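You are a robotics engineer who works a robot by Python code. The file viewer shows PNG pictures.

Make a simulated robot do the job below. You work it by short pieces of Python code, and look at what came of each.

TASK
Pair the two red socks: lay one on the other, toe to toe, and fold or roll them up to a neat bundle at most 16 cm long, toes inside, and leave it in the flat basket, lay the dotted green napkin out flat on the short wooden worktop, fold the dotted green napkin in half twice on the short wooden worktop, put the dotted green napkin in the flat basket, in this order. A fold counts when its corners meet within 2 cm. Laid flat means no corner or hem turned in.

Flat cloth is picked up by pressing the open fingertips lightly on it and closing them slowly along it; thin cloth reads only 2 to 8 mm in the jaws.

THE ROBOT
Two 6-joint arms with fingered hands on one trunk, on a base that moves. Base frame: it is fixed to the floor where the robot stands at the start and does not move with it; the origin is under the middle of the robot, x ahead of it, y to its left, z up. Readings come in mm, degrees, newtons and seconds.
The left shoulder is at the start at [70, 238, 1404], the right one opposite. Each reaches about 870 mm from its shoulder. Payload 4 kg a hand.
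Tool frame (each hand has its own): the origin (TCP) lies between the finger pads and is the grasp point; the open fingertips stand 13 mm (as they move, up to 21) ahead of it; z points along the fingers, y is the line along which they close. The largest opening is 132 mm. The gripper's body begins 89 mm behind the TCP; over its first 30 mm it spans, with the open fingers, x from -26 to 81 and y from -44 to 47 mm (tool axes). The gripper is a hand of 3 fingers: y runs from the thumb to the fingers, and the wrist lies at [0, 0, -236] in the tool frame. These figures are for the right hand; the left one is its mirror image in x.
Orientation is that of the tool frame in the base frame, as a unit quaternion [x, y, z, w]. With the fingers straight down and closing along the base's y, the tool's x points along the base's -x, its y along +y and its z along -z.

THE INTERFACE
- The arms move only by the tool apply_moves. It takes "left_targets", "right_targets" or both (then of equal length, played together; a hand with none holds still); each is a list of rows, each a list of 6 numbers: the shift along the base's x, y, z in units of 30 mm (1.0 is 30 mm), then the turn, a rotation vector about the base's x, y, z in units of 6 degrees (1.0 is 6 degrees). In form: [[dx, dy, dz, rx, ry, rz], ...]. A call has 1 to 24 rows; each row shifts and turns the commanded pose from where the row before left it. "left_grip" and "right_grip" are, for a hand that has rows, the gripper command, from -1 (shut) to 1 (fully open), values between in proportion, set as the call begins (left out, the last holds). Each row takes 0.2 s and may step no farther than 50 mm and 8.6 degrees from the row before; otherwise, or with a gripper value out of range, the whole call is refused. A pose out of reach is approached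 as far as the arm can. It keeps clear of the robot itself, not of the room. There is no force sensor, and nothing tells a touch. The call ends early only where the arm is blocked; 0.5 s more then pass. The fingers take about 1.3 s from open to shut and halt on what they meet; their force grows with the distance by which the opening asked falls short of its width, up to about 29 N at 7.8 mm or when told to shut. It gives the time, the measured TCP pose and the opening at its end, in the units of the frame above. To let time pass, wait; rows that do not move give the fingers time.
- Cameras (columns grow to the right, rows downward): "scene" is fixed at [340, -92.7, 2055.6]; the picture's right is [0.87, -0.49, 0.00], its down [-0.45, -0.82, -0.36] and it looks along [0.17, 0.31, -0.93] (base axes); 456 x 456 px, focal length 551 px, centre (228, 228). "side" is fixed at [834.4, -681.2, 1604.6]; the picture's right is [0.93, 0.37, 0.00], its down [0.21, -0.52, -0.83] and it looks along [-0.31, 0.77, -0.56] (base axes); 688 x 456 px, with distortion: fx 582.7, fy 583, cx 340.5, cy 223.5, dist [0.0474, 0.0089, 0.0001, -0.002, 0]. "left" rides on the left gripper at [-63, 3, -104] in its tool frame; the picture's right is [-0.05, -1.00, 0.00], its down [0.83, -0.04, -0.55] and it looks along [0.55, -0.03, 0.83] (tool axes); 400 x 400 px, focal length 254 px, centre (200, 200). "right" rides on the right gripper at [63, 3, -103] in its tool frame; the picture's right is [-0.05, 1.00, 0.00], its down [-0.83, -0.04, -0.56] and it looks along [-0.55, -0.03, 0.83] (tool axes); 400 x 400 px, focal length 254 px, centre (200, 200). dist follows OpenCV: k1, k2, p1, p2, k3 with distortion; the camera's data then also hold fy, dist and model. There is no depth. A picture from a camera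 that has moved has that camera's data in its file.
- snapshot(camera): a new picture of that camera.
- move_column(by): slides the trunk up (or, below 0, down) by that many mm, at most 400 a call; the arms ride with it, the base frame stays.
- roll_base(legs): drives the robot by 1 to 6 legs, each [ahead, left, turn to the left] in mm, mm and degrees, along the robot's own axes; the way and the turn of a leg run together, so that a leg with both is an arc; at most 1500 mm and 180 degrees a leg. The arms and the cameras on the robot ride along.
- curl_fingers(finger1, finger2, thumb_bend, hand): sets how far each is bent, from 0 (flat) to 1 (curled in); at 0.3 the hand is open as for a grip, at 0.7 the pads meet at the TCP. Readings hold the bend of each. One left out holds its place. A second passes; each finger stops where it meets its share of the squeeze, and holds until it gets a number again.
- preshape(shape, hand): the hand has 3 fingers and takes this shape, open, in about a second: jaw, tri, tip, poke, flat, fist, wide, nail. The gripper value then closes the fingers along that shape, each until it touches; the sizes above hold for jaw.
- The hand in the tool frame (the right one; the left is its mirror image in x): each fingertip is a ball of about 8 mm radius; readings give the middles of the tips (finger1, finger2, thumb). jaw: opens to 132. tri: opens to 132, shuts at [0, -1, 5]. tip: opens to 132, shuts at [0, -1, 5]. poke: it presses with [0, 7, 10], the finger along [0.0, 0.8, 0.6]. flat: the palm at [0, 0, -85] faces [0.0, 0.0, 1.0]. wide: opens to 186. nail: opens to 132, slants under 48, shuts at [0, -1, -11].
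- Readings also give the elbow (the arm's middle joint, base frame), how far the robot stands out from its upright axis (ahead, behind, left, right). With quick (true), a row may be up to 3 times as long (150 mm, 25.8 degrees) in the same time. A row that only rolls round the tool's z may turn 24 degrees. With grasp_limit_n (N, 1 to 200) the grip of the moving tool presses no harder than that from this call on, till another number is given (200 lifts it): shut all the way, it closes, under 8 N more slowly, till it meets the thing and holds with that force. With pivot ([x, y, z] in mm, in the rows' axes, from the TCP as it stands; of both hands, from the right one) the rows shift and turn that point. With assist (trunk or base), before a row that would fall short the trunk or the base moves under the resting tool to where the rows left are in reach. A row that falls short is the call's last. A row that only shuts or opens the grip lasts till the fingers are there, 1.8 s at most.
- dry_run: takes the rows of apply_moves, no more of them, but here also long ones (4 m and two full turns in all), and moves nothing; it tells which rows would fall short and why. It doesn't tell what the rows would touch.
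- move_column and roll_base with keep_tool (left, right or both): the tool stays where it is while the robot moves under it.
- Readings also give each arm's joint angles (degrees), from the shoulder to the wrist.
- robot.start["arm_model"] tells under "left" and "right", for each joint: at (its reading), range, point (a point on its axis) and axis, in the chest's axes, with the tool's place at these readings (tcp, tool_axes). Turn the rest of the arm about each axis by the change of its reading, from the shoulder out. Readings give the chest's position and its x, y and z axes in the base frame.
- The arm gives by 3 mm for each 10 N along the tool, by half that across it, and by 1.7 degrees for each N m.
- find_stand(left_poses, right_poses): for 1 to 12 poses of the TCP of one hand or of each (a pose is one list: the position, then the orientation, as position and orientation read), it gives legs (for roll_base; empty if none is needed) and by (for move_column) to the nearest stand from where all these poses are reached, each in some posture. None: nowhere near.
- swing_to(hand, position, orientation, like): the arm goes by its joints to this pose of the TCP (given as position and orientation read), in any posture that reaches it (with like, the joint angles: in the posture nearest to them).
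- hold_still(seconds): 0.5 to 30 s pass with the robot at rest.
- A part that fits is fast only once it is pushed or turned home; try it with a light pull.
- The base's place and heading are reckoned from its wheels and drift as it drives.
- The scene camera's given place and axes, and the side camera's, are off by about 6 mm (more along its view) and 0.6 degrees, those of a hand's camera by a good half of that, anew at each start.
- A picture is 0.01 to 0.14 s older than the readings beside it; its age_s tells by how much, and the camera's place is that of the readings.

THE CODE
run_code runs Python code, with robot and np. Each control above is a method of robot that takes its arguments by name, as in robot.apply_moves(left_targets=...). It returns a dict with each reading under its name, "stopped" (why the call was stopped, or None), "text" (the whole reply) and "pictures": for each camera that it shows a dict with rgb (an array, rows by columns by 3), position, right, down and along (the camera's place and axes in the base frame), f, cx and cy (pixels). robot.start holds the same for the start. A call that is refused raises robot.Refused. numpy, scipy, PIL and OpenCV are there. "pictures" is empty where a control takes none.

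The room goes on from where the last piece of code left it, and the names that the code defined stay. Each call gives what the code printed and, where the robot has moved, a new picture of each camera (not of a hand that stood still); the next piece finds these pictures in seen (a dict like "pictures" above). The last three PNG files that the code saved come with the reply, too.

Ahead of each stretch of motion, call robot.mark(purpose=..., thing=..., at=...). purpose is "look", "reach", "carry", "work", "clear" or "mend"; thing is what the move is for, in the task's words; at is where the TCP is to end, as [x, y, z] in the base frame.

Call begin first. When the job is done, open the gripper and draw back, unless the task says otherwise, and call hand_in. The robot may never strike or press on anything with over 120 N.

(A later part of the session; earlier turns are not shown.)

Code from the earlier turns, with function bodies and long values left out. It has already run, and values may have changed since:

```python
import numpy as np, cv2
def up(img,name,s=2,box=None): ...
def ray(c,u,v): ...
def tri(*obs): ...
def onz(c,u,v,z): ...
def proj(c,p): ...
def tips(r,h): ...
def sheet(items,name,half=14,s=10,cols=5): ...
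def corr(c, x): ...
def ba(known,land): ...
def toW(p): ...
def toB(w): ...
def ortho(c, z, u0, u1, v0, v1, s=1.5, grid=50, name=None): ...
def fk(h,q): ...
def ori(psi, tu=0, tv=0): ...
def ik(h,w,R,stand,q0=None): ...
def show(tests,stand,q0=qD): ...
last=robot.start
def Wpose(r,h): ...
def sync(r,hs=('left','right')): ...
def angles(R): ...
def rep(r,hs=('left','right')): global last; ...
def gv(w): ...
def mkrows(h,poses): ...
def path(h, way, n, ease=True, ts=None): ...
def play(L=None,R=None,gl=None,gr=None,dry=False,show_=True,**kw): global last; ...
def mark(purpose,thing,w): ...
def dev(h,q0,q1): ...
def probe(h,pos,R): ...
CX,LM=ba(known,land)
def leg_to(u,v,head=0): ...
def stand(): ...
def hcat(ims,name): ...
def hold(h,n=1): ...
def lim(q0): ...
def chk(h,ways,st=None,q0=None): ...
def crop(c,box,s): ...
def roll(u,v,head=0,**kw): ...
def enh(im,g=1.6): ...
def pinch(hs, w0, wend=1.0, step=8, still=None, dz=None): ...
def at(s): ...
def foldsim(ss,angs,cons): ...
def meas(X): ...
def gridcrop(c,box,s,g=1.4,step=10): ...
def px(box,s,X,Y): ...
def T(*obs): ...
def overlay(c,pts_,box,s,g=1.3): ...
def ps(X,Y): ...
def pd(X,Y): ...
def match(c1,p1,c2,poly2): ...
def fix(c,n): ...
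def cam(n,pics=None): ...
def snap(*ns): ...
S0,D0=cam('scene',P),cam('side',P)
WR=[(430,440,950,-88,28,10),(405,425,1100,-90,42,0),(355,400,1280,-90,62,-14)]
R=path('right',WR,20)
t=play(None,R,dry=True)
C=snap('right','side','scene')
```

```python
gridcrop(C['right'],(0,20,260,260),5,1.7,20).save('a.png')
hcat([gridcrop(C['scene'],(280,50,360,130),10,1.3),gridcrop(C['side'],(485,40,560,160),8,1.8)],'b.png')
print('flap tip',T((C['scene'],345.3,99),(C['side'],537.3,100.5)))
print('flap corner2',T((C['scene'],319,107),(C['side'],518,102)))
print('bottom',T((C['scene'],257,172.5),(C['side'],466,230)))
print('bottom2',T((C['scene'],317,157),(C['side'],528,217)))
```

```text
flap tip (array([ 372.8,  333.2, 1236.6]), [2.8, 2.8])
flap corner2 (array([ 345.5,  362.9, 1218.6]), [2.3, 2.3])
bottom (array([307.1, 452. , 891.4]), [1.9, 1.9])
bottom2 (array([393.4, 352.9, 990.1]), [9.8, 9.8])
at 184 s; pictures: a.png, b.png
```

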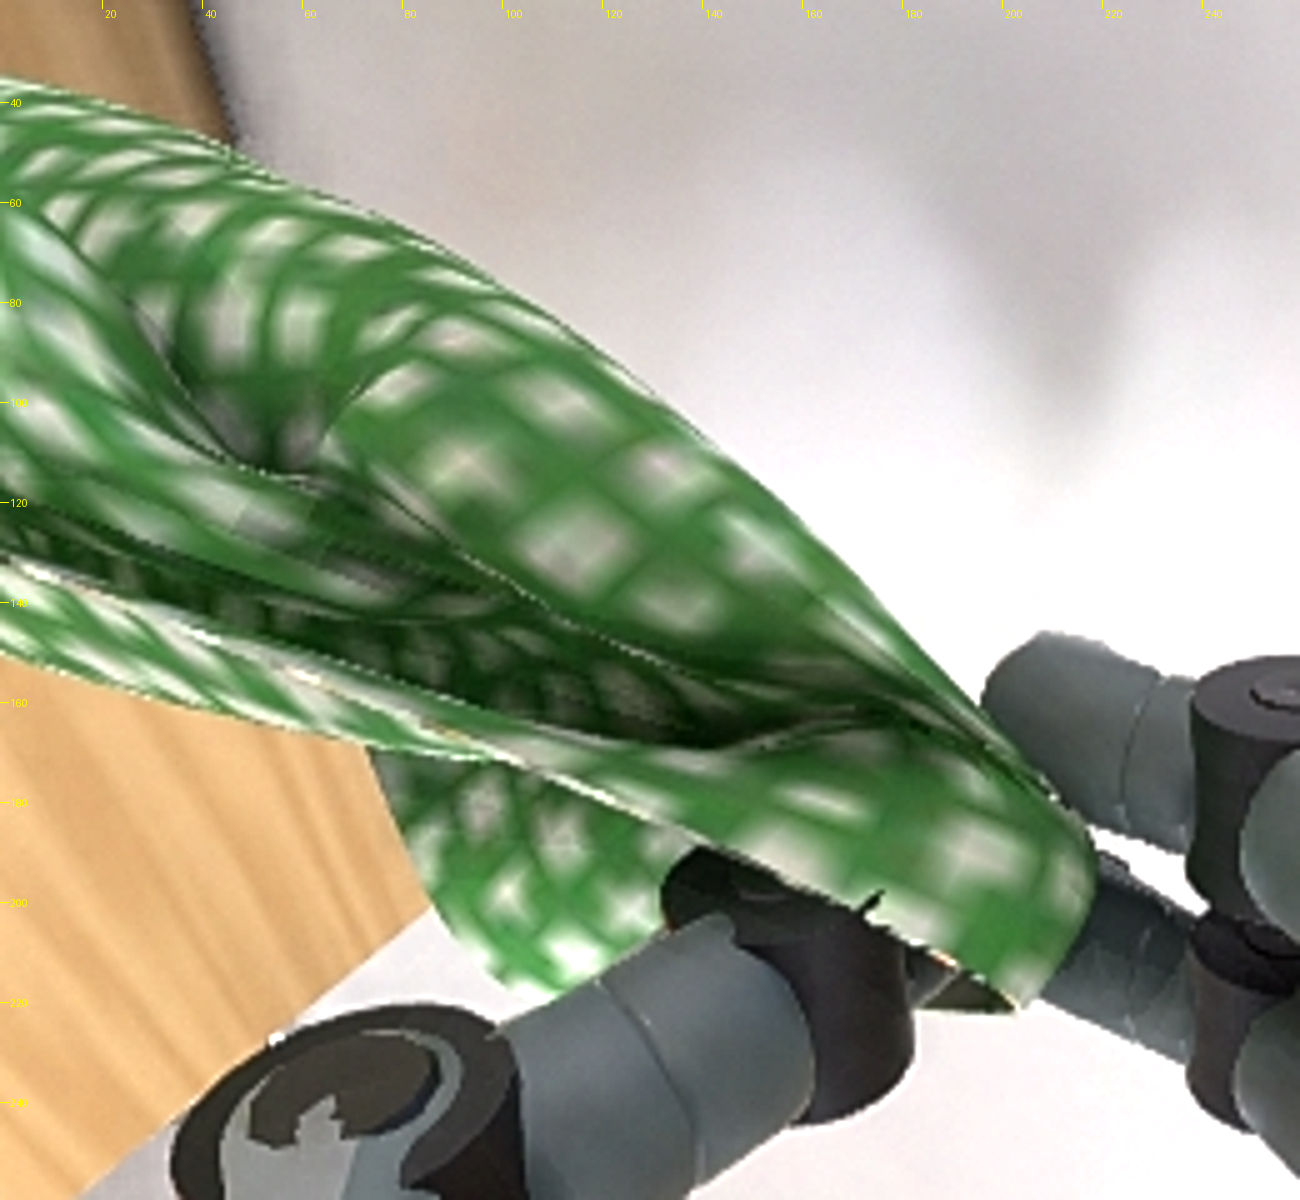

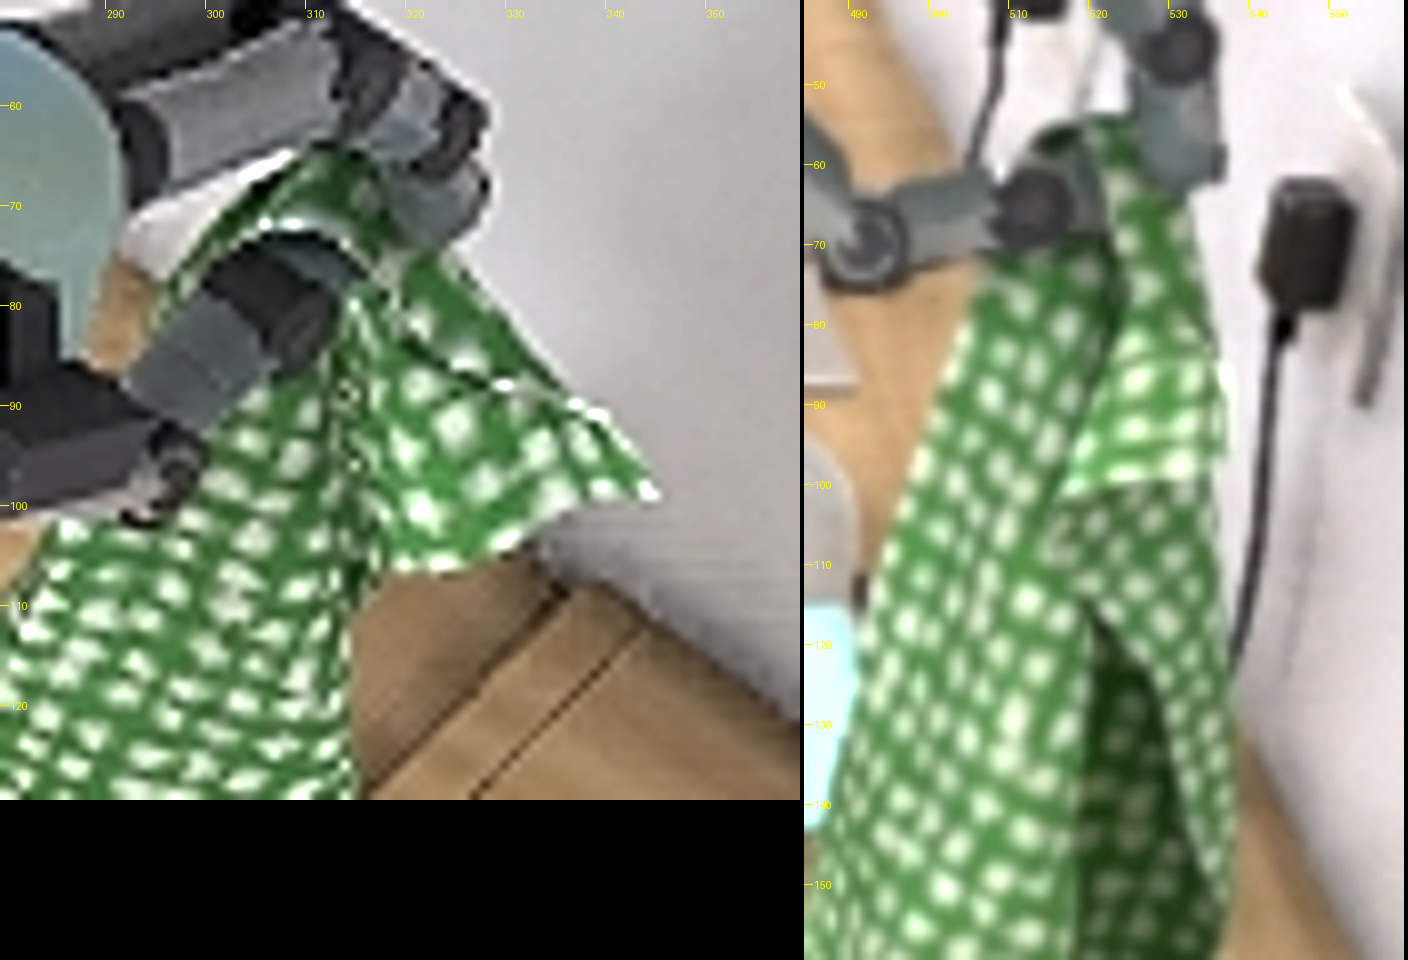

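```python
print('blue',T((C['right'],398,10),(C['side'],620,17)),T((C['right'],398,10),(C['side'],580,13)))
mark('carry','dotted green napkin',(300,200,1300))
r=roll(-268,240)
C=snap('right','side','scene')
```

```text
blue (array([ 512.4,  458.3, 1337.2]), [2.6, 2.6]) (array([ 449. ,  465.6, 1336.2]), [2.9, 2.9])
t 187.7 stopped None chest [-268.   241.4 1366.1]
  left [ 290.6  451.4 1092.4] [-126.1   32.    -5.4] err [0. 0. 0.] w 39.9 q [19, -1, 0, 120, 4, -107, -33] bend [0.58, 0.58, 0.58]
     tips [[306.4, 425.5, 1098.3], [318.6, 443.6, 1104.0], [272.6, 467.7, 1075.7]]
  right [ 338.8 -127.5 1279.5] [-90.1  62.1 -14.2] err [0. 0. 0.] w 1.2 q [28, 30, 0, 126, 14, -90, 10] bend [0.71, 0.7, 0.72]
     tips [[346.7, -115.6, 1280.2], [345.3, -139.2, 1286.0], [338.2, -128.5, 1274.1]]
stand (array([-273.8,  237.1, 1366.1]), np.float64(-0.7000000000000028))
at 188 s; pictures: scene, right, left, side
```

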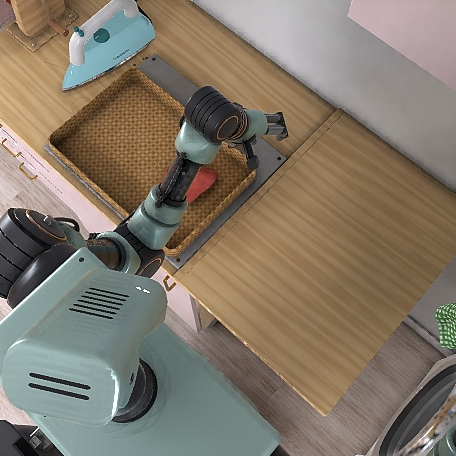

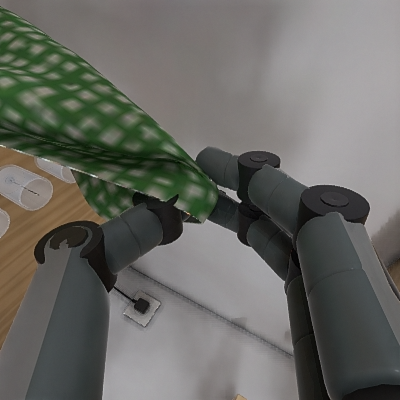

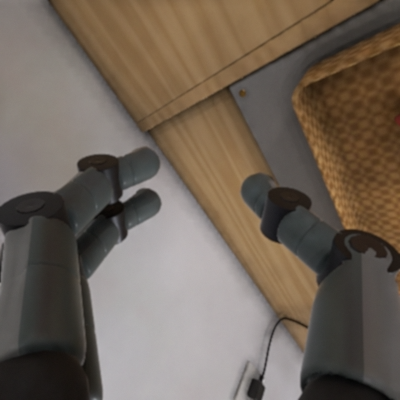

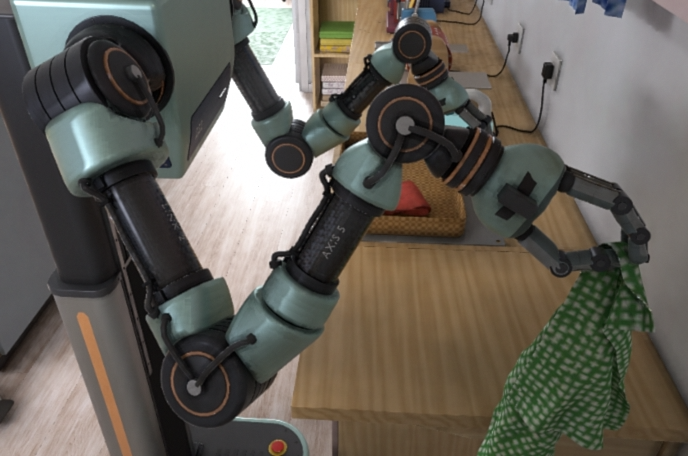

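```python
WR=[(325,30,1295,-90,56,16),(300,185,1300,-90,44,50)];WL=[(270,410,1120,-90,15,-78)]
chk('right',WR);chk('left',WL)
R=path('right',WR,20);L=path('left',WL,20);t=play(L,R,dry=True)
if 'every row' in t['text']:
    mark('reach','dotted green napkin',WL[-1]);r=play(L,R,gl=60)
    r=robot.hold_still(seconds=0.5)
    C=snap('right','side','scene','left');H1=C
    hcat([gridcrop(C['scene'],(260,100,420,290),5,1.3,20),gridcrop(C['side'],(420,80,600,350),3.5,1.5,20)],'a.png')
    gridcrop(C['left'],(0,0,400,400),2.5,1.5,20).save('b.png')
```

```text
right (325, 30, 1295, -90, 56, 16) [  36.    9.    0.  126.   22. -103.   16.] err 0.0 roll margin 23.1 elbow [   6.  -49. 1130.]
  right (300, 185, 1300, -90, 44, 50) [ 34.  -7.   0. 121.  37. -99.  27.] err 0.0 roll margin 6.6 elbow [  -3.   39. 1121.]
  left (270, 410, 1120, -90, 15, -78) [ 19.  26.   0.  86. 103. -84.   6.] err 0.0 roll margin 35.1 elbow [ -85.  616. 1104.]
every row is in reach
left fingertips at the last pose, as now bent (base frame): [[706.0, 322.0, 1136.0], [708.0, 328.0, 1113.0], [657.0, 301.0, 1114.0]]
right fingertips at the last pose, as now bent (base frame): [[779.0, 119.0, 1310.0], [791.0, 107.0, 1294.0], [775.0, 112.0, 1296.0]]
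t 195.8 stopped None chest [-266.4  240.8 1365.4]
  left [ 269.8  409.9 1120.5] [-89.9  15.4 -78. ] err [-0.2 -0.1  0.5] w 59.3 q [17, 28, 0, 90, 104, -82, 7] bend [0.52, 0.52, 0.52]
     tips [[304.8, 408.2, 1138.2], [309.5, 413.7, 1114.9], [232.8, 399.6, 1112.3]]
  right [ 301.2  183.5 1299.4] [-90.1  44.1  49.9] err [ 1.2 -1.5 -0.6] w 1.2 q [34, -7, 0, 123, 38, -100, 28] bend [0.71, 0.7, 0.72]
     tips [[304.3, 192.9, 1309.8], [313.3, 177.0, 1293.6], [298.7, 186.5, 1295.5]]
at 197 s; pictures: scene, right, left, side, a.png, b.png
```

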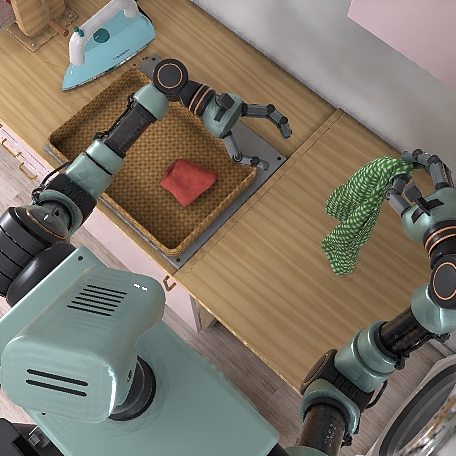

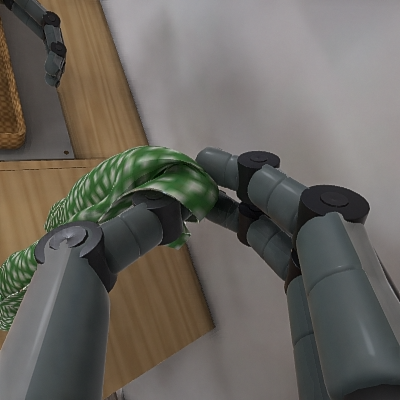

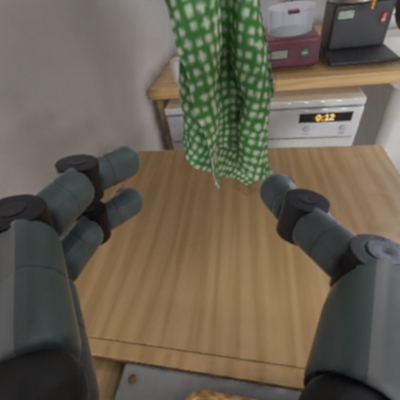

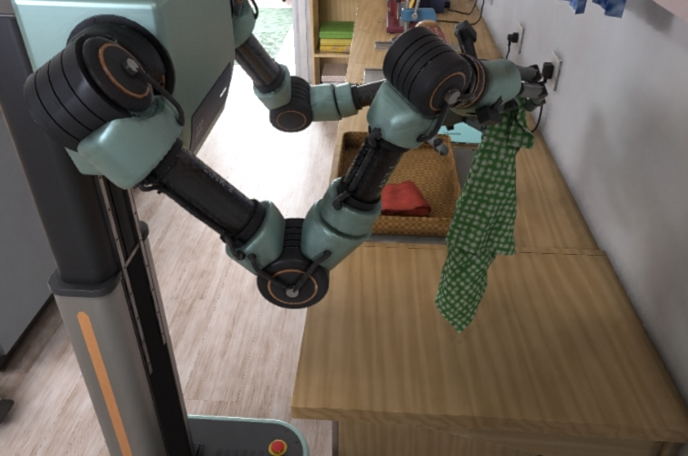

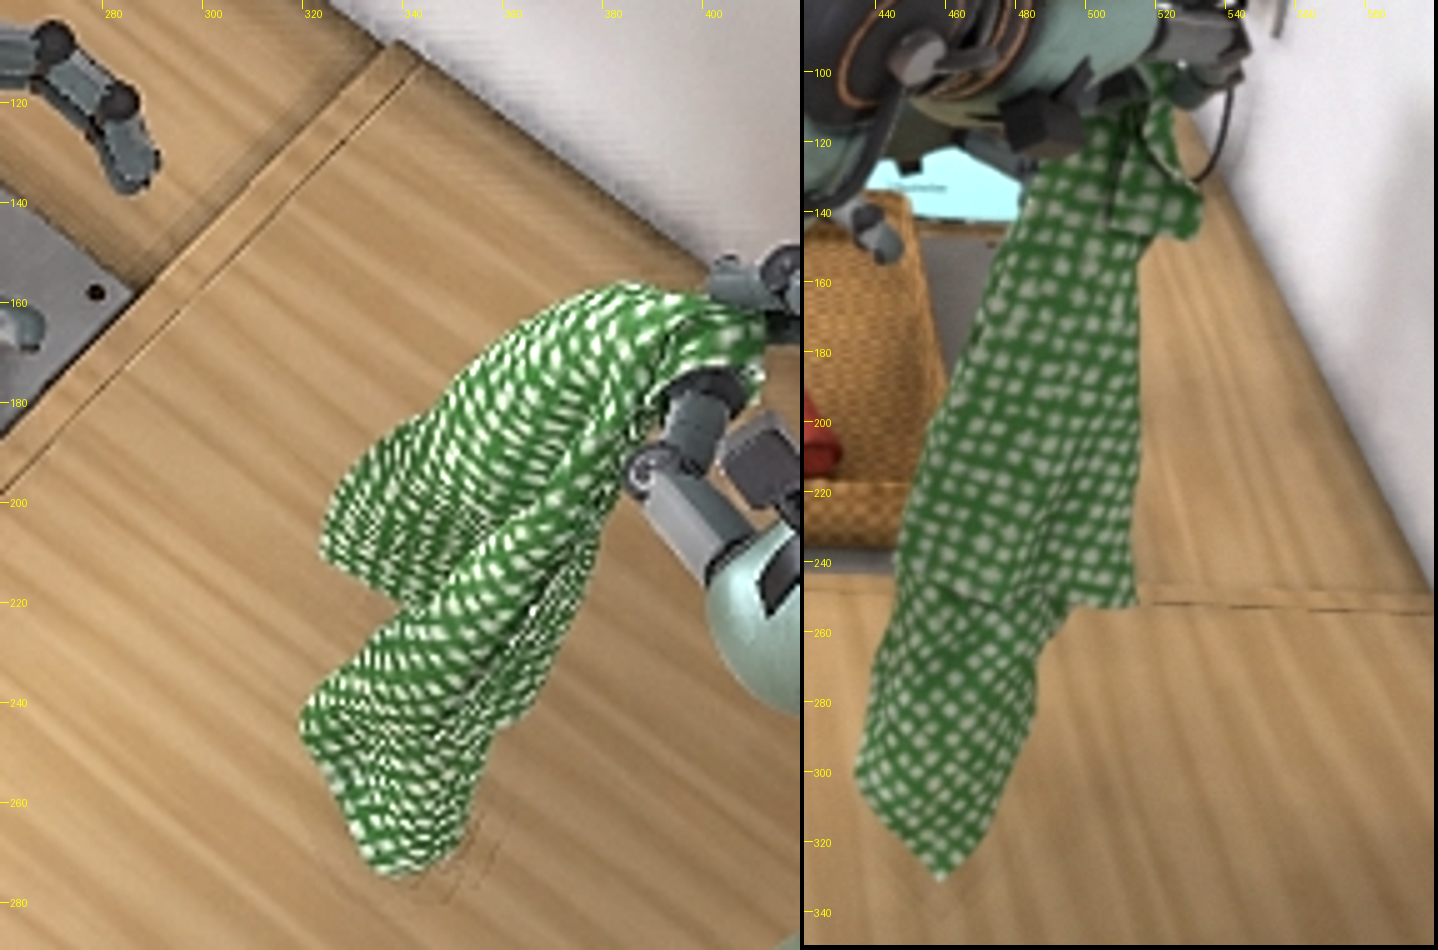

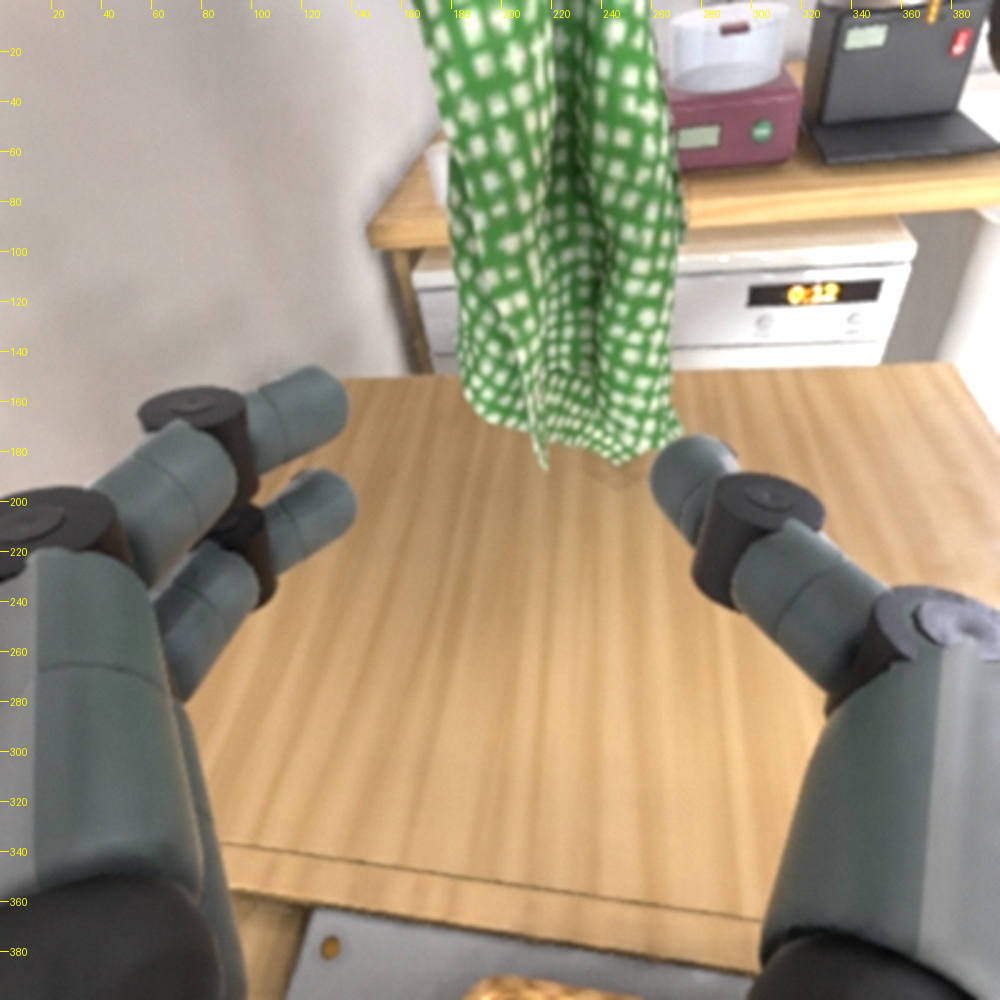

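```python
Lc=H1['left'];Rc=H1['right']
print('screw L',toW(onz(Lc,131.7,378.3,871.5)),'screw R',toW(onz(Rc,66.5,153,871.5)),'true',toW(LM['s1']))
print('nr L',toW(onz(Lc,381,145,873)),'true',toW(LM['nr']))
print('far right corner R',toW(onz(Rc,215,326,873)))
print('seam L',toW(onz(Lc,100,338.3,873)),toW(onz(Lc,300,366.5,873)))
Sc_,Sd_=H1['scene'],H1['side']
print('Ka',T((Sc_,338,275),(Sd_,458,331),(Lc,247,186)))
print('Kb',T((Sc_,323.3,209.5),(Lc,217.7,187)))
for z in (1100,1070,1040,1010,980): 
    p_=onz(Sd_,515,253,z);print('Kc?',toW(p_),proj(Sc_,p_)[0],proj(Lc,p_)[0])
print('K1',[ (toW(onz(Sd_,532,147,z))) for z in (1250,1230,1210)])
```

```text
screw L [376.9 456.5 871.5] screw R [375.9 446.1 871.5] true [382.3 453.9 873.4]
nr L [ -6.    5.1 873. ] true [ -2.3  -5.5 869.6]
far right corner R [586.5  -9.2 873. ]
seam L [432.9 421.8 873. ] [193.6 421.  873. ]
Ka (array([254.1, 150.6, 885. ]), [13.2, 8.5, 5.2])
Kb (array([292.1, 262.6, 989.6]), [2.2, 2.2])
Kc? [ 314.9   94.  1100. ] [410.2 235.7] [206.8  50.7]
Kc? [ 327.   134.7 1070. ] [391.9 223.4] [196.9  83.8]
Kc? [ 339.   175.4 1040. ] [375.  211.9] [186.8 117.7]
Kc? [ 351.1  216.1 1010. ] [359.2 201.3] [176.4 152.6]
Kc? [363.2 256.8 980. ] [344.5 191.4] [165.6 188.4]
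K1 [array([ 319.5,  132.1, 1250. ]), array([ 331.2,  172.7, 1230. ]), array([ 342.9,  213.4, 1210. ])]
at 197 s; pictures: none, as the robot has not moved
```

```python
DR=np.array([-5.,4,0])
Sc_,Sd_=cam('scene'),cam('side')
print('Ka',T((Sc_,338,275),(Sd_,458,331),(Lc,247,186)),'Kb',T((Sc_,323.3,209.5),(Lc,217.7,187)))
WL=[(285,325,1028,-90,8,-74)]
chk('left',WL);L=path('left',WL,8);t=play(L,None,dry=True)
if 'every row' in t['text']:
    mark('reach','dotted green napkin',(290,250,1010));r=play(L,None,gl=60)
    C=snap('scene','left');H2=C
    gridcrop(C['left'],(100,0,320,260),4,1.5,20).save('b.png')
```

```text
Ka (array([253. , 160.9, 891.1]), [15.0, 8.7, 7.5]) Kb (array([288.8, 274.6, 999.9]), [1.1, 1.1])
  left (285, 325, 1028, -90, 8, -74) [ 23.  10.   0.  73.  83. -89.   1.] err 0.0 roll margin 20.2 elbow [ -56.  530. 1087.]
every row is in reach
left fingertips at the last pose, as now bent (base frame): [[758.0, 247.0, 1042.0], [757.0, 254.0, 1019.0], [686.0, 222.0, 1023.0]]
t 199.8 stopped None chest [-265.8  240.3 1365.8]
  left [ 284.7  324.9 1027.7] [-90.1   7.7 -74. ] err [-0.3 -0.1 -0.3] w 59.3 q [21, 11, 0, 76, 84, -88, 2] bend [0.52, 0.52, 0.52]
     tips [[320.9, 319.5, 1041.7], [323.9, 326.5, 1018.5], [246.4, 317.8, 1022.5]]
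at 200 s; pictures: scene, left, side, b.png
```

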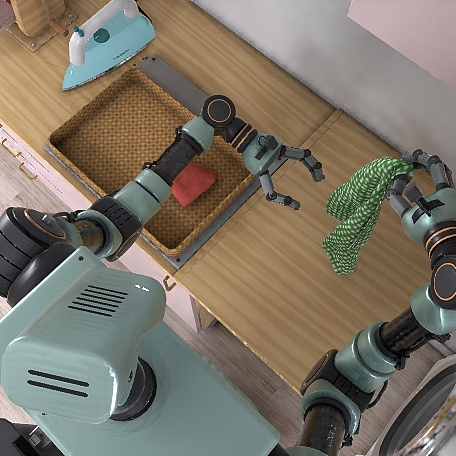

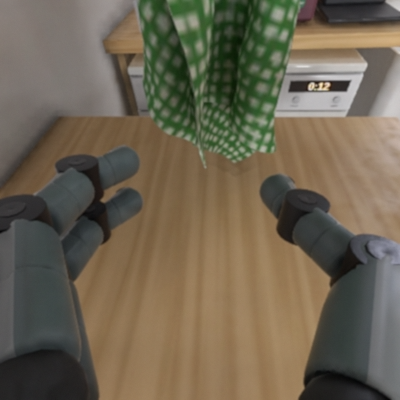

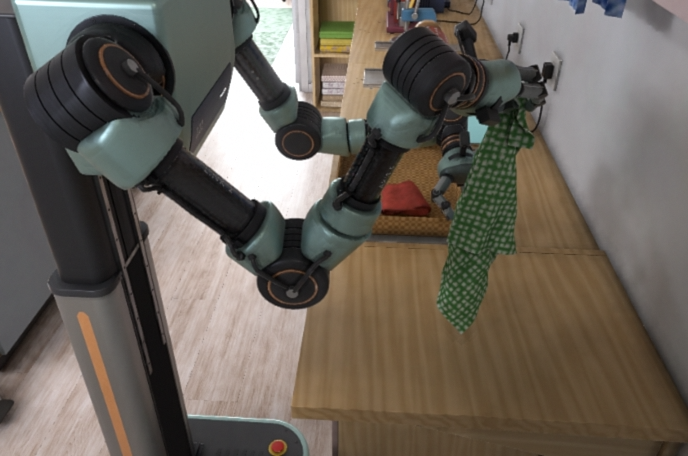

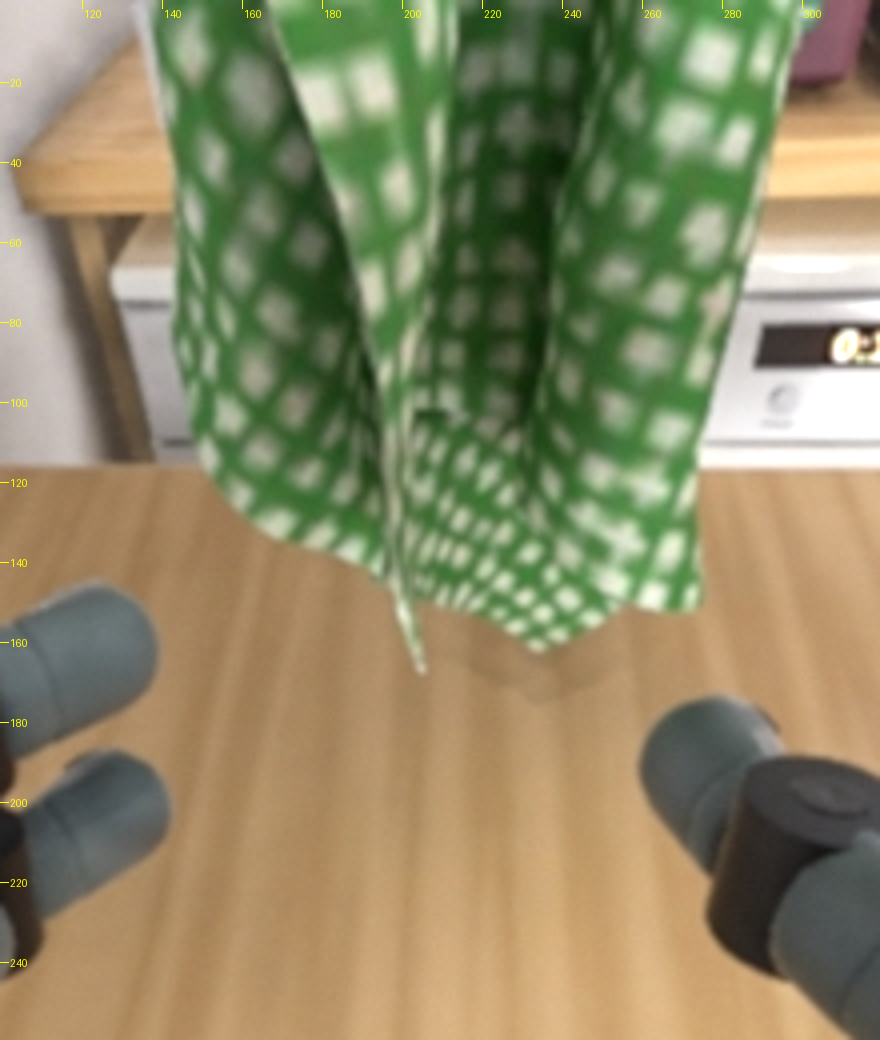

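```python
L1,L2=H1['left'],H2['left'];Sc_=cam('scene')
print('tip LL',T((L1,217.7,187),(L2,204.7,168)),'all',T((L1,217.7,187),(L2,204.7,168),(Sc_,323.3,209.5)))
hem2=[(204.7,168),(198,148),(195,110),(193,90),(187,62),(178,30),(168,0)]
for p_ in [(324.5,203),(328,196),(334,189),(343,183)]: print(p_,match(Sc_,p_,L2,hem2))
bot2=[(204.7,168),(199,152),(195,145),(182,139),(165,134),(153,123),(146,105)]
for p_ in [(327,213),(333,217),(339,221)]: print('bottom',p_,match(Sc_,p_,L2,bot2))
print('tips in scene',proj(Sc_,tips(last,'left')))
gridcrop(Sc_,(270,150,380,250),9,1.3).save('a.png')
```

```text
tip LL (array([ 287. ,  279.8, 1002.7]), [1.0, 1.0]) all (array([288.5, 274.9, 998.7]), [0.9, 1.7, 1.8])
(324.5, 203) (0.0, array([ 291.1,  278.1, 1026.2]), array([197.1, 136. ]))
(328, 196) (0.2, array([ 292.3,  277.8, 1059.7]), array([191.1,  81.2]))
(334, 189) (0.0, array([ 298.7,  274.3, 1087.9]), array([172.7,  14.2]))
(343, 183) (15.6, array([ 308.5,  267.3, 1095.1]), array([168.,   0.]))
bottom (327, 213) (0.2, array([290.8, 264.3, 995.6]), array([201.7, 159.6]))
bottom (333, 217) (0.0, array([294.4, 249.8, 991.3]), array([198.8, 151.6]))
bottom (339, 221) (0.0, array([298.5, 235.5, 985.3]), array([195.8, 146.5]))
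tips in scene [[319.4 177.8]
 [315.8 179.7]
 [295.6 206.3]]
at 200 s; pictures: a.png
```

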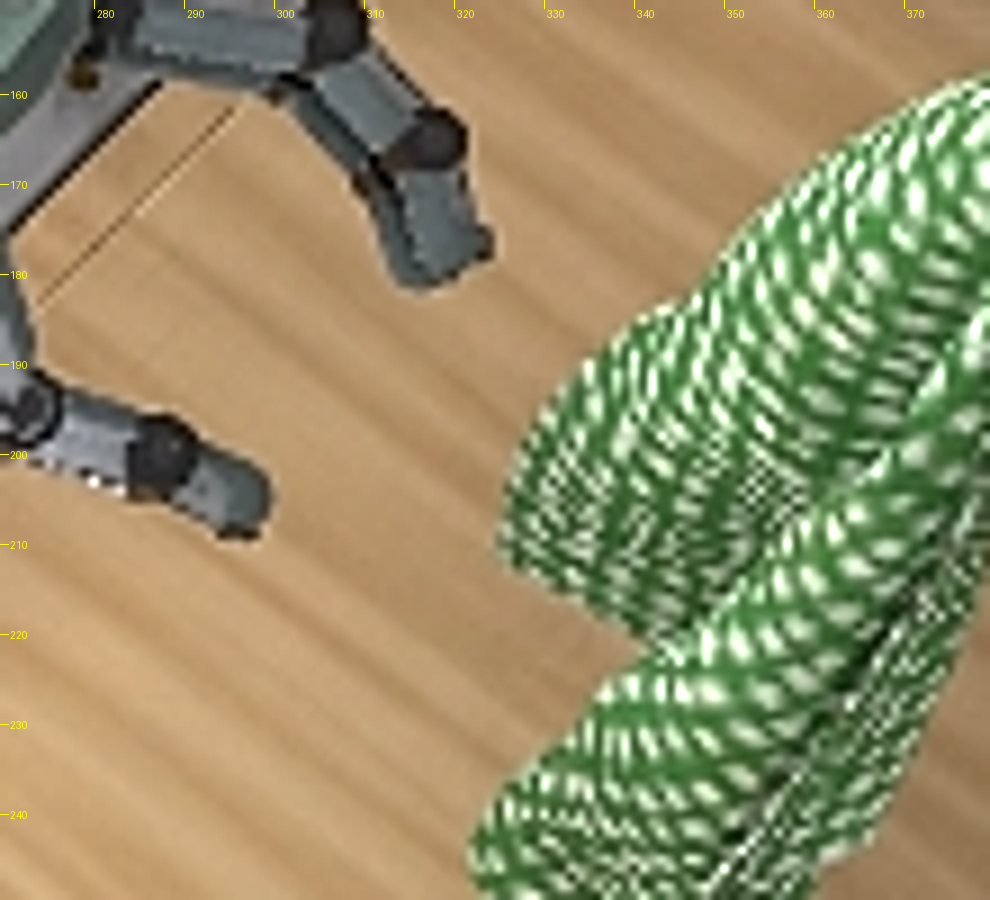

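```python
WL=[(290,290,1020,-90,8,-74),(292,262,1015,-90,8,-74)]
chk('left',WL);L=path('left',WL,6);t=play(L,None,dry=True)
if 'every row' in t['text']:
    mark('reach','dotted green napkin',WL[-1]);r=play(L,None,gl=42,show_=False)
    a=enh(crop(snap('left')['left'],(80,60,320,300),3),1.3)
    r=play(hold('left',1),None,gl=0,grasp_limit_n=14)
    hcat([a,enh(crop(snap('left')['left'],(80,60,320,300),3),1.3)],'a.png')
```

```text
left (290, 290, 1020, -90, 8, -74) [ 24.   5.   0.  71.  79. -87.  -0.] err 0.0 roll margin 15.8 elbow [ -51.  504. 1086.]
  left (292, 262, 1015, -90, 8, -74) [ 24.   2.   0.  70.  76. -86.  -1.] err 0.0 roll margin 12.3 elbow [ -49.  484. 1086.]
every row is in reach
left fingertips at the last pose, as now bent (base frame): [[783.0, 189.0, 1029.0], [783.0, 196.0, 1006.0], [712.0, 164.0, 1010.0]]
t 203.6 stopped None chest [-265.8  240.3 1365.8]
  left [ 290.3  262.5 1015.6] [-90.1   7.8 -74. ] err [-1.7  0.5  0.6] w 0.0 q [21, 2, 0, 74, 76, -86, 1] bend [0.7, 0.7, 0.7]
     tips [[298.2, 253.3, 1026.6], [297.8, 260.5, 1002.8], [285.5, 257.4, 1013.8]]
at 204 s; pictures: scene, left, side, a.png
```

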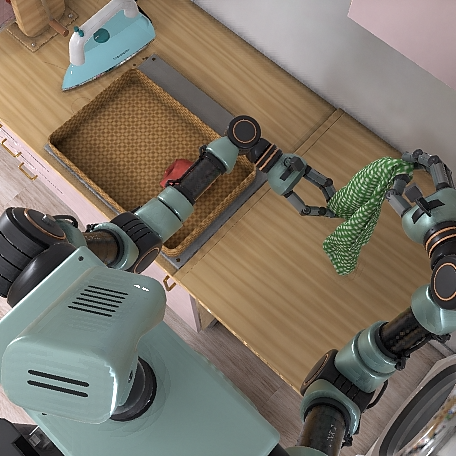

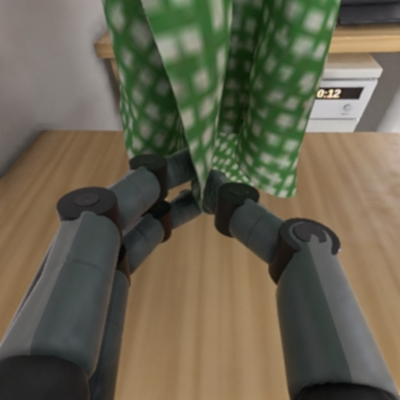

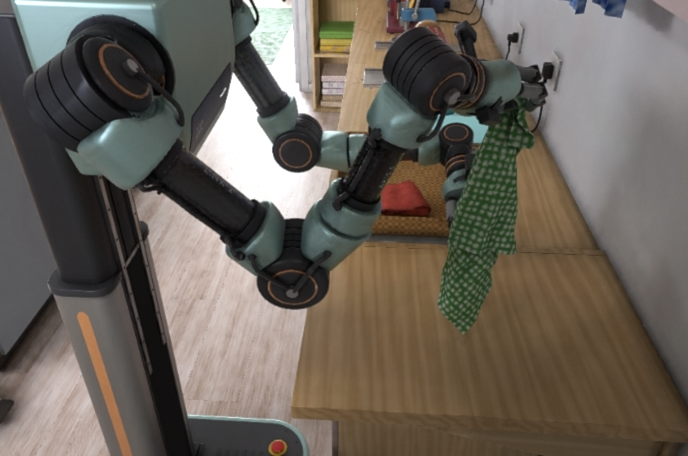

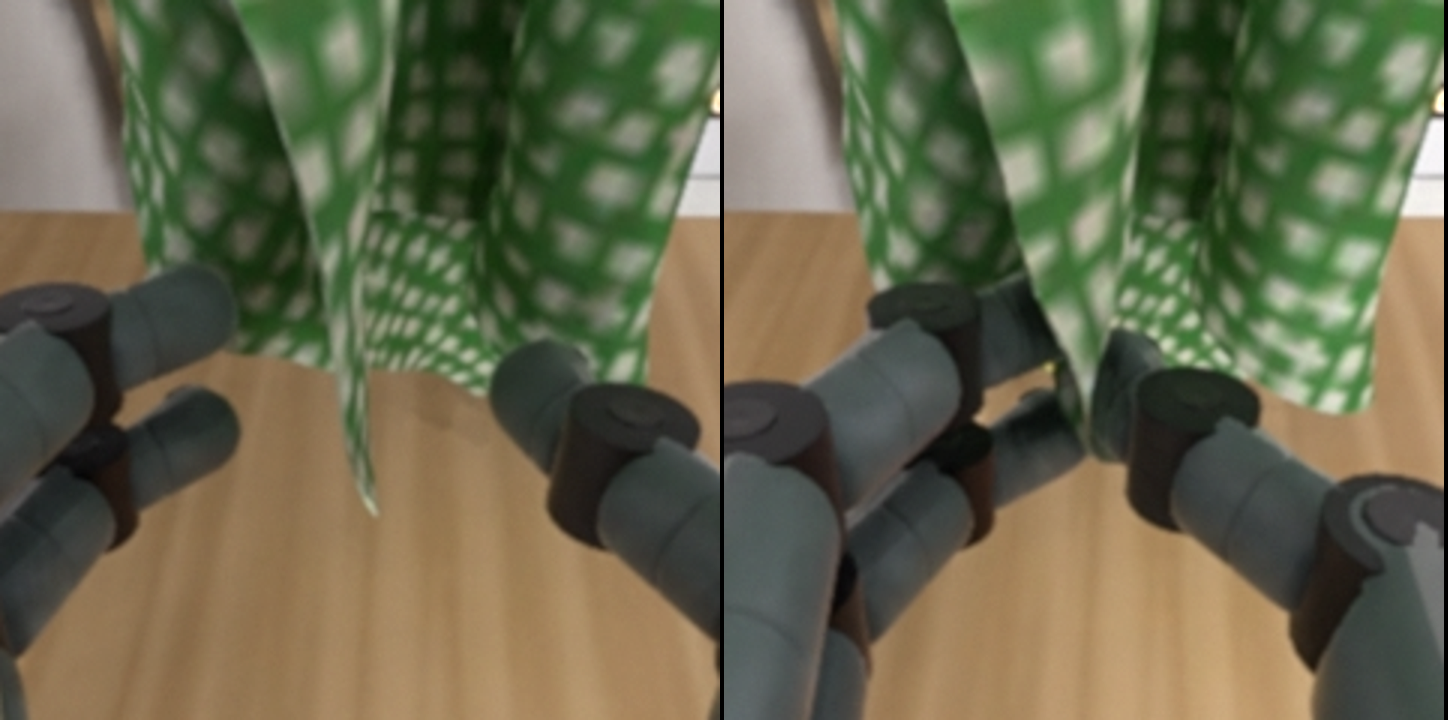

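```python
WL=[(288,335,1135,-86,32,-52),(272,367,1232,-78,57,-22)];WR=[(288,140,1295,-50,48,45),(268,82,1208,0,48,35)]
chk('left',WL);chk('right',WR)
L=path('left',WL,22,ts=[0,.5,1]);R=path('right',WR,22,ts=[0,.5,1]);print([int(np.linalg.norm(a[0]-b[0])) for a,b in zip(L,R)])
t=play(L,R,dry=True)
```

```text
left (288, 335, 1135, -86, 32, -52) [ 17.   9.   0. 112.  57. -85.  23.] err 0.0 roll margin 18.2 elbow [ -84.  526. 1073.]
  left (272, 367, 1232, -78, 57, -22) [ 17. -17.   0. 137.   5. -97.  12.] err 0.0 roll margin -8.3 elbow [ -87.  379. 1083.]
  right (288, 140, 1295, -50, 48, 45) [ 32.   2.   0. 127.  41. -97. -10.] err 0.0 roll margin 15.6 elbow [ -13.  -14. 1110.]
  right (268, 82, 1208, 0, 48, 35) [ 17.  16.   0. 132.  43. -88. -63.] err 0.0 roll margin 25.0 elbow [ -87.  -89. 1081.]
[290, 285, 279, 273, 268, 263, 259, 256, 253, 252, 252, 252, 251, 252, 253, 256, 260, 265, 270, 276, 281, 286]
left hand would fall short: row 20, 21, 22 (row 20: the arm would meet the robot's body; short by 3.0 mm and 1.0 degrees; no clear posture reaches the last pose from here; it does with the base -100.0 mm ahead and 0.0 to the left; it does with the tool turned by [-3.0, 13.0, -7.0] degrees about the base axes; with assist the robot looks for a place from which the rows are in reach)
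left fingertips at the last pose, as now bent (base frame): [[706.0, 269.0, 1239.0], [699.0, 288.0, 1226.0], [698.0, 275.0, 1228.0]]
right fingertips at the last pose, as now bent (base frame): [[769.0, 10.0, 1201.0], [786.0, 11.0, 1217.0], [782.0, 0.0, 1204.0]]
at 207 s; pictures: scene, side
```

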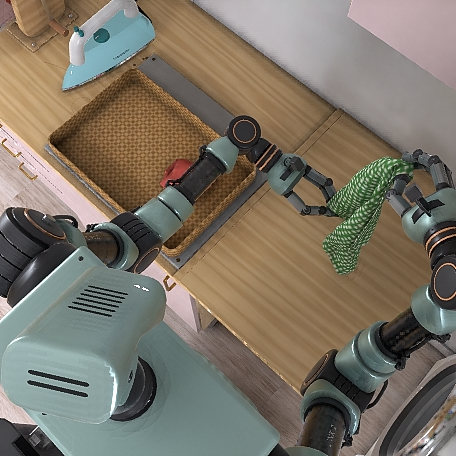

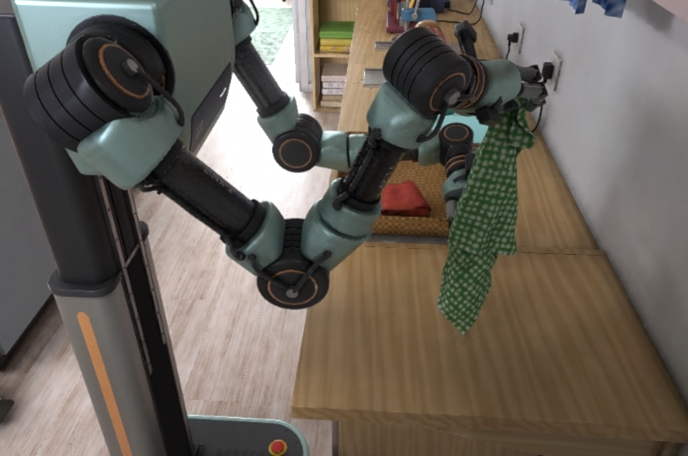

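```python
WL=[(288,337,1135,-86,32,-54),(272,372,1230,-78,52,-30)];WR=[(288,142,1295,-50,48,45),(268,88,1206,0,48,33)]
chk('left',WL)
L=path('left',WL,22,ts=[0,.5,1]);R=path('right',WR,22,ts=[0,.5,1])
t=play(L,R,dry=True)
if 'every row' in t['text']:
    mark('work','dotted green napkin',WL[-1]);r=play(L,R)
    C=snap('scene','side','left','right')
    hcat([gridcrop(C['scene'],(260,80,456,330),4,1.3,20),gridcrop(C['side'],(420,80,620,380),3.3,1.5,20)],'a.png')
```

```text
left (288, 337, 1135, -86, 32, -54) [ 17.  11.   0. 111.  60. -83.  23.] err 0.0 roll margin 19.7 elbow [ -87.  534. 1074.]
  left (272, 372, 1230, -78, 52, -30) [ 20.   0.   0. 134.  26. -97.  30.] err 0.0 roll margin 9.1 elbow [ -68.  475. 1076.]
every row is in reach
left fingertips at the last pose, as now bent (base frame): [[704.0, 274.0, 1238.0], [698.0, 292.0, 1223.0], [696.0, 279.0, 1226.0]]
right fingertips at the last pose, as now bent (base frame): [[768.0, 15.0, 1198.0], [785.0, 17.0, 1215.0], [781.0, 6.0, 1202.0]]
t 214.4 stopped None chest [-267.1  240.2 1364.5]
  left [ 270.9  372.5 1230.7] [-78.1  52.  -29.9] err [-1.1  0.5  0.7] w 0.0 q [20, 0, 0, 137, 26, -99, 30] bend [0.7, 0.72, 0.7]
     tips [[278.6, 362.6, 1238.8], [277.1, 381.3, 1223.3], [271.3, 370.0, 1227.5]]
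  right [ 268.    83.9 1206.8] [-0.4 48.  32.9] err [ 0.  -4.1  0.8] w 0.6 q [17, 13, 0, 134, 39, -92, -64] bend [0.71, 0.7, 0.72]
     tips [[261.3, 93.6, 1198.7], [278.2, 89.9, 1215.9], [270.9, 81.1, 1203.6]]
at 215 s; pictures: scene, right, left, side, a.png
```

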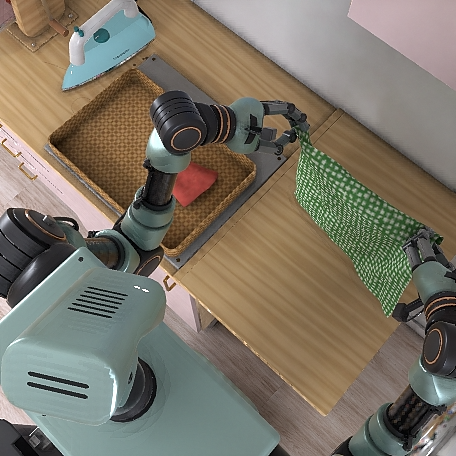

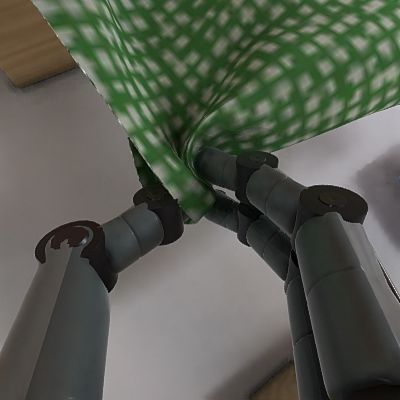

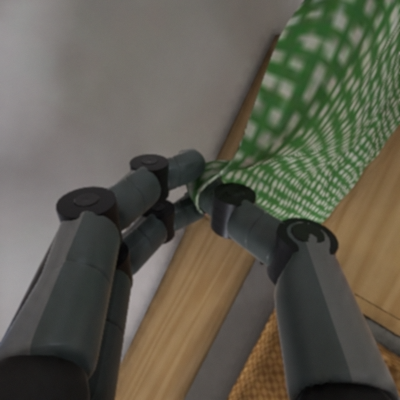

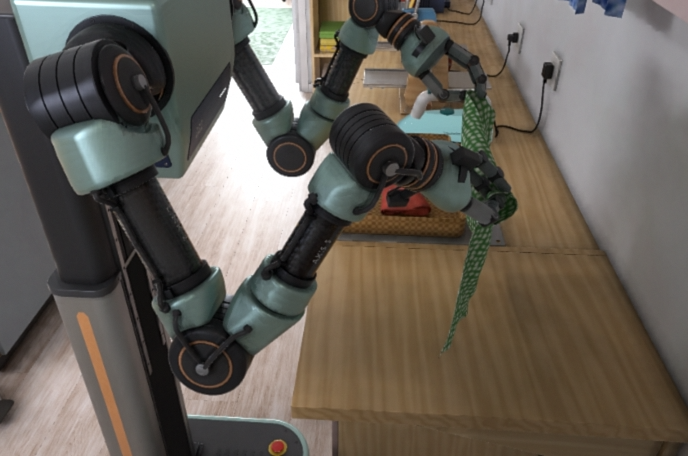

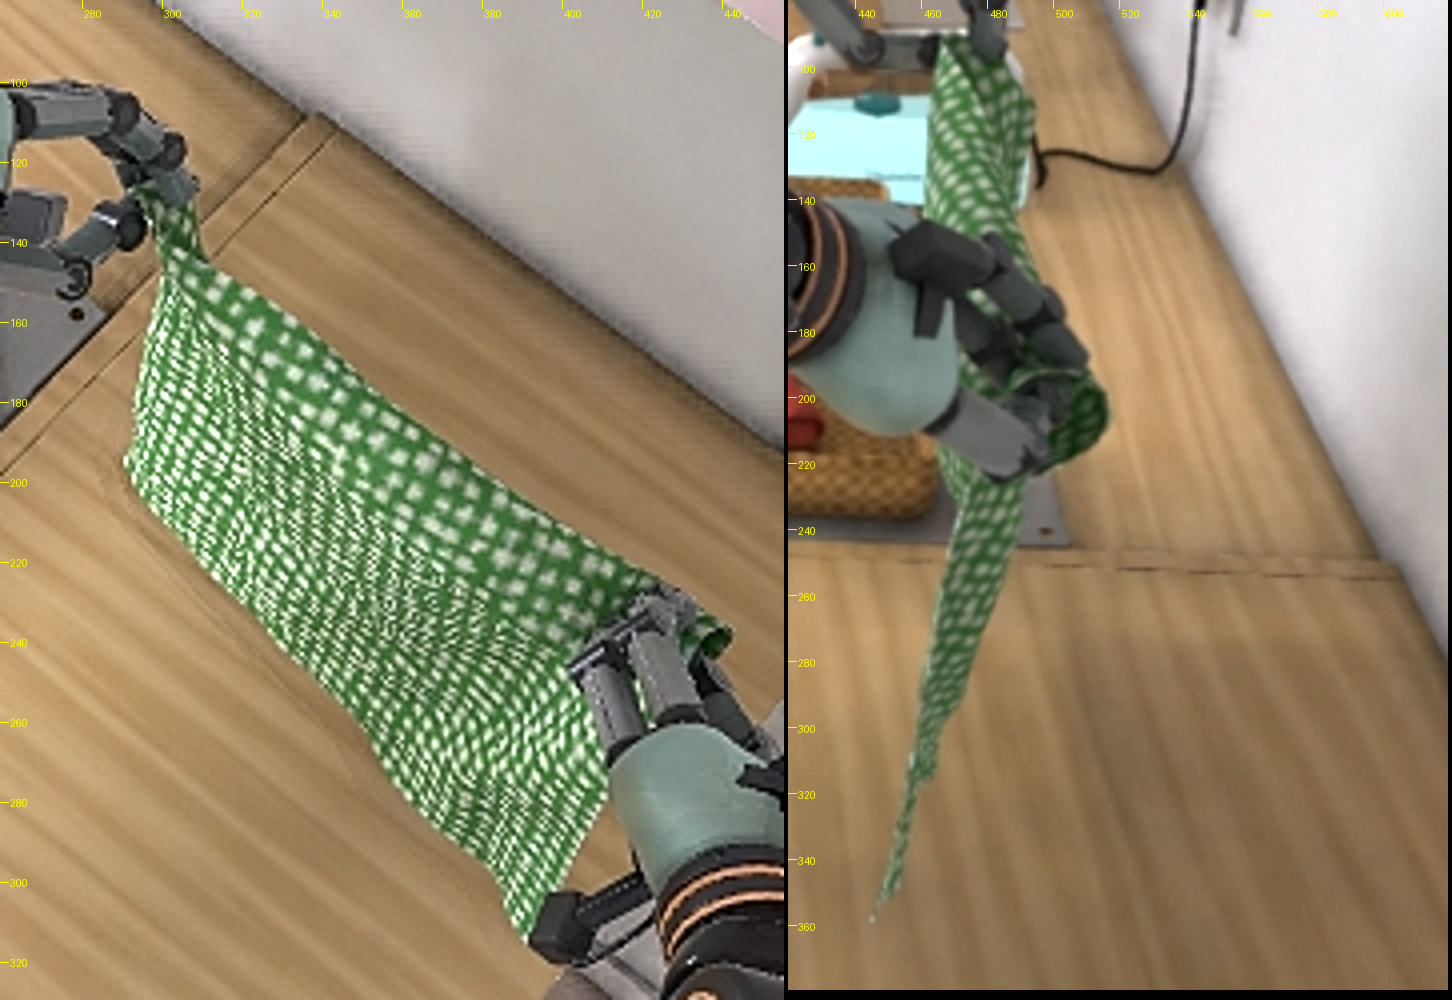

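```python
Sc_,Sd_=C['scene'],C['side']
print('K2',T((Sc_,391,315),(Sd_,445,359)))
for z in (890,900,915,930): print('K3',toW(onz(Sc_,290.7,195,z)),toW(onz(Sc_,293,203,z)),'mid',toW(onz(Sc_,345,257,z)))
hcat([gridcrop(C['left'],(140,0,400,260),3.5,1.6,20),gridcrop(C['right'],(20,0,280,260),3.5,1.9,20)],'a.png')
st=(-444,237,1365)
chk('left',[(100,372,1230,-78,52,-30),(120,372,1195,-78,50,-28),(190,372,1110,-78,45,-24),(262,372,1030,-78,42,-20)],st)
chk('right',[(98,88,1206,0,48,33),(112,88,1170,0,46,32),(170,88,1095,0,40,28),(232,88,1025,0,35,25)],st)
```

```text
K2 (array([222.4,  32. , 956.3]), [0.4, 0.4])
K3 [315.4 368.9 890. ] [303.5 351.8 890. ] mid [282.1 181.  890. ]
K3 [311.2 366.8 900. ] [299.4 349.9 900. ] mid [278.2 180.5 900. ]
K3 [304.8 363.7 915. ] [293.1 347.  915. ] mid [272.2 179.8 915. ]
K3 [298.4 360.6 930. ] [286.9 344.1 930. ] mid [266.2 179.1 930. ]
  left (100, 372, 1230, -78, 52, -30) [ 20.   0.   0. 135.  26. -98.  30.] err 0.0 roll margin 9.0 elbow [-238.  474. 1075.]
  left (120, 372, 1195, -78, 50, -28) [ 18.  -2.   0. 129.  23. -94.  25.] err 0.0 roll margin 7.0 elbow [-247.  463. 1071.]
  left (190, 372, 1110, -78, 45, -24) [ 21.  -4.   0. 109.  18. -84.  18.] err 0.0 roll margin 5.8 elbow [-233.  454. 1078.]
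  left (262, 372, 1030, -78, 42, -20) [ 29.  -4.   0.  83.  15. -70.  13.] err 0.0 roll margin 8.3 elbow [-196.  451. 1100.]
  right (98, 88, 1206, 0, 48, 33) [ 18.  11.   0. 132.  38. -92. -66.] err 0.0 roll margin 19.9 elbow [-252.  -62. 1075.]
  right (112, 88, 1170, 0, 46, 32) [ 16.   9.   0. 128.  35. -90. -71.] err 0.0 roll margin 17.6 elbow [-262.  -49. 1069.]
  right (170, 88, 1095, 0, 40, 28) [ 20.   3.   0. 109.  28. -86. -81.] err 0.0 roll margin 12.0 elbow [-239.  -18. 1075.]
  right (232, 88, 1025, 0, 35, 25) [ 28.   1.   0.  86.  25. -78. -87.] err 0.0 roll margin 12.9 elbow [-199.   -5. 1097.]
at 215 s; pictures: a.png
```

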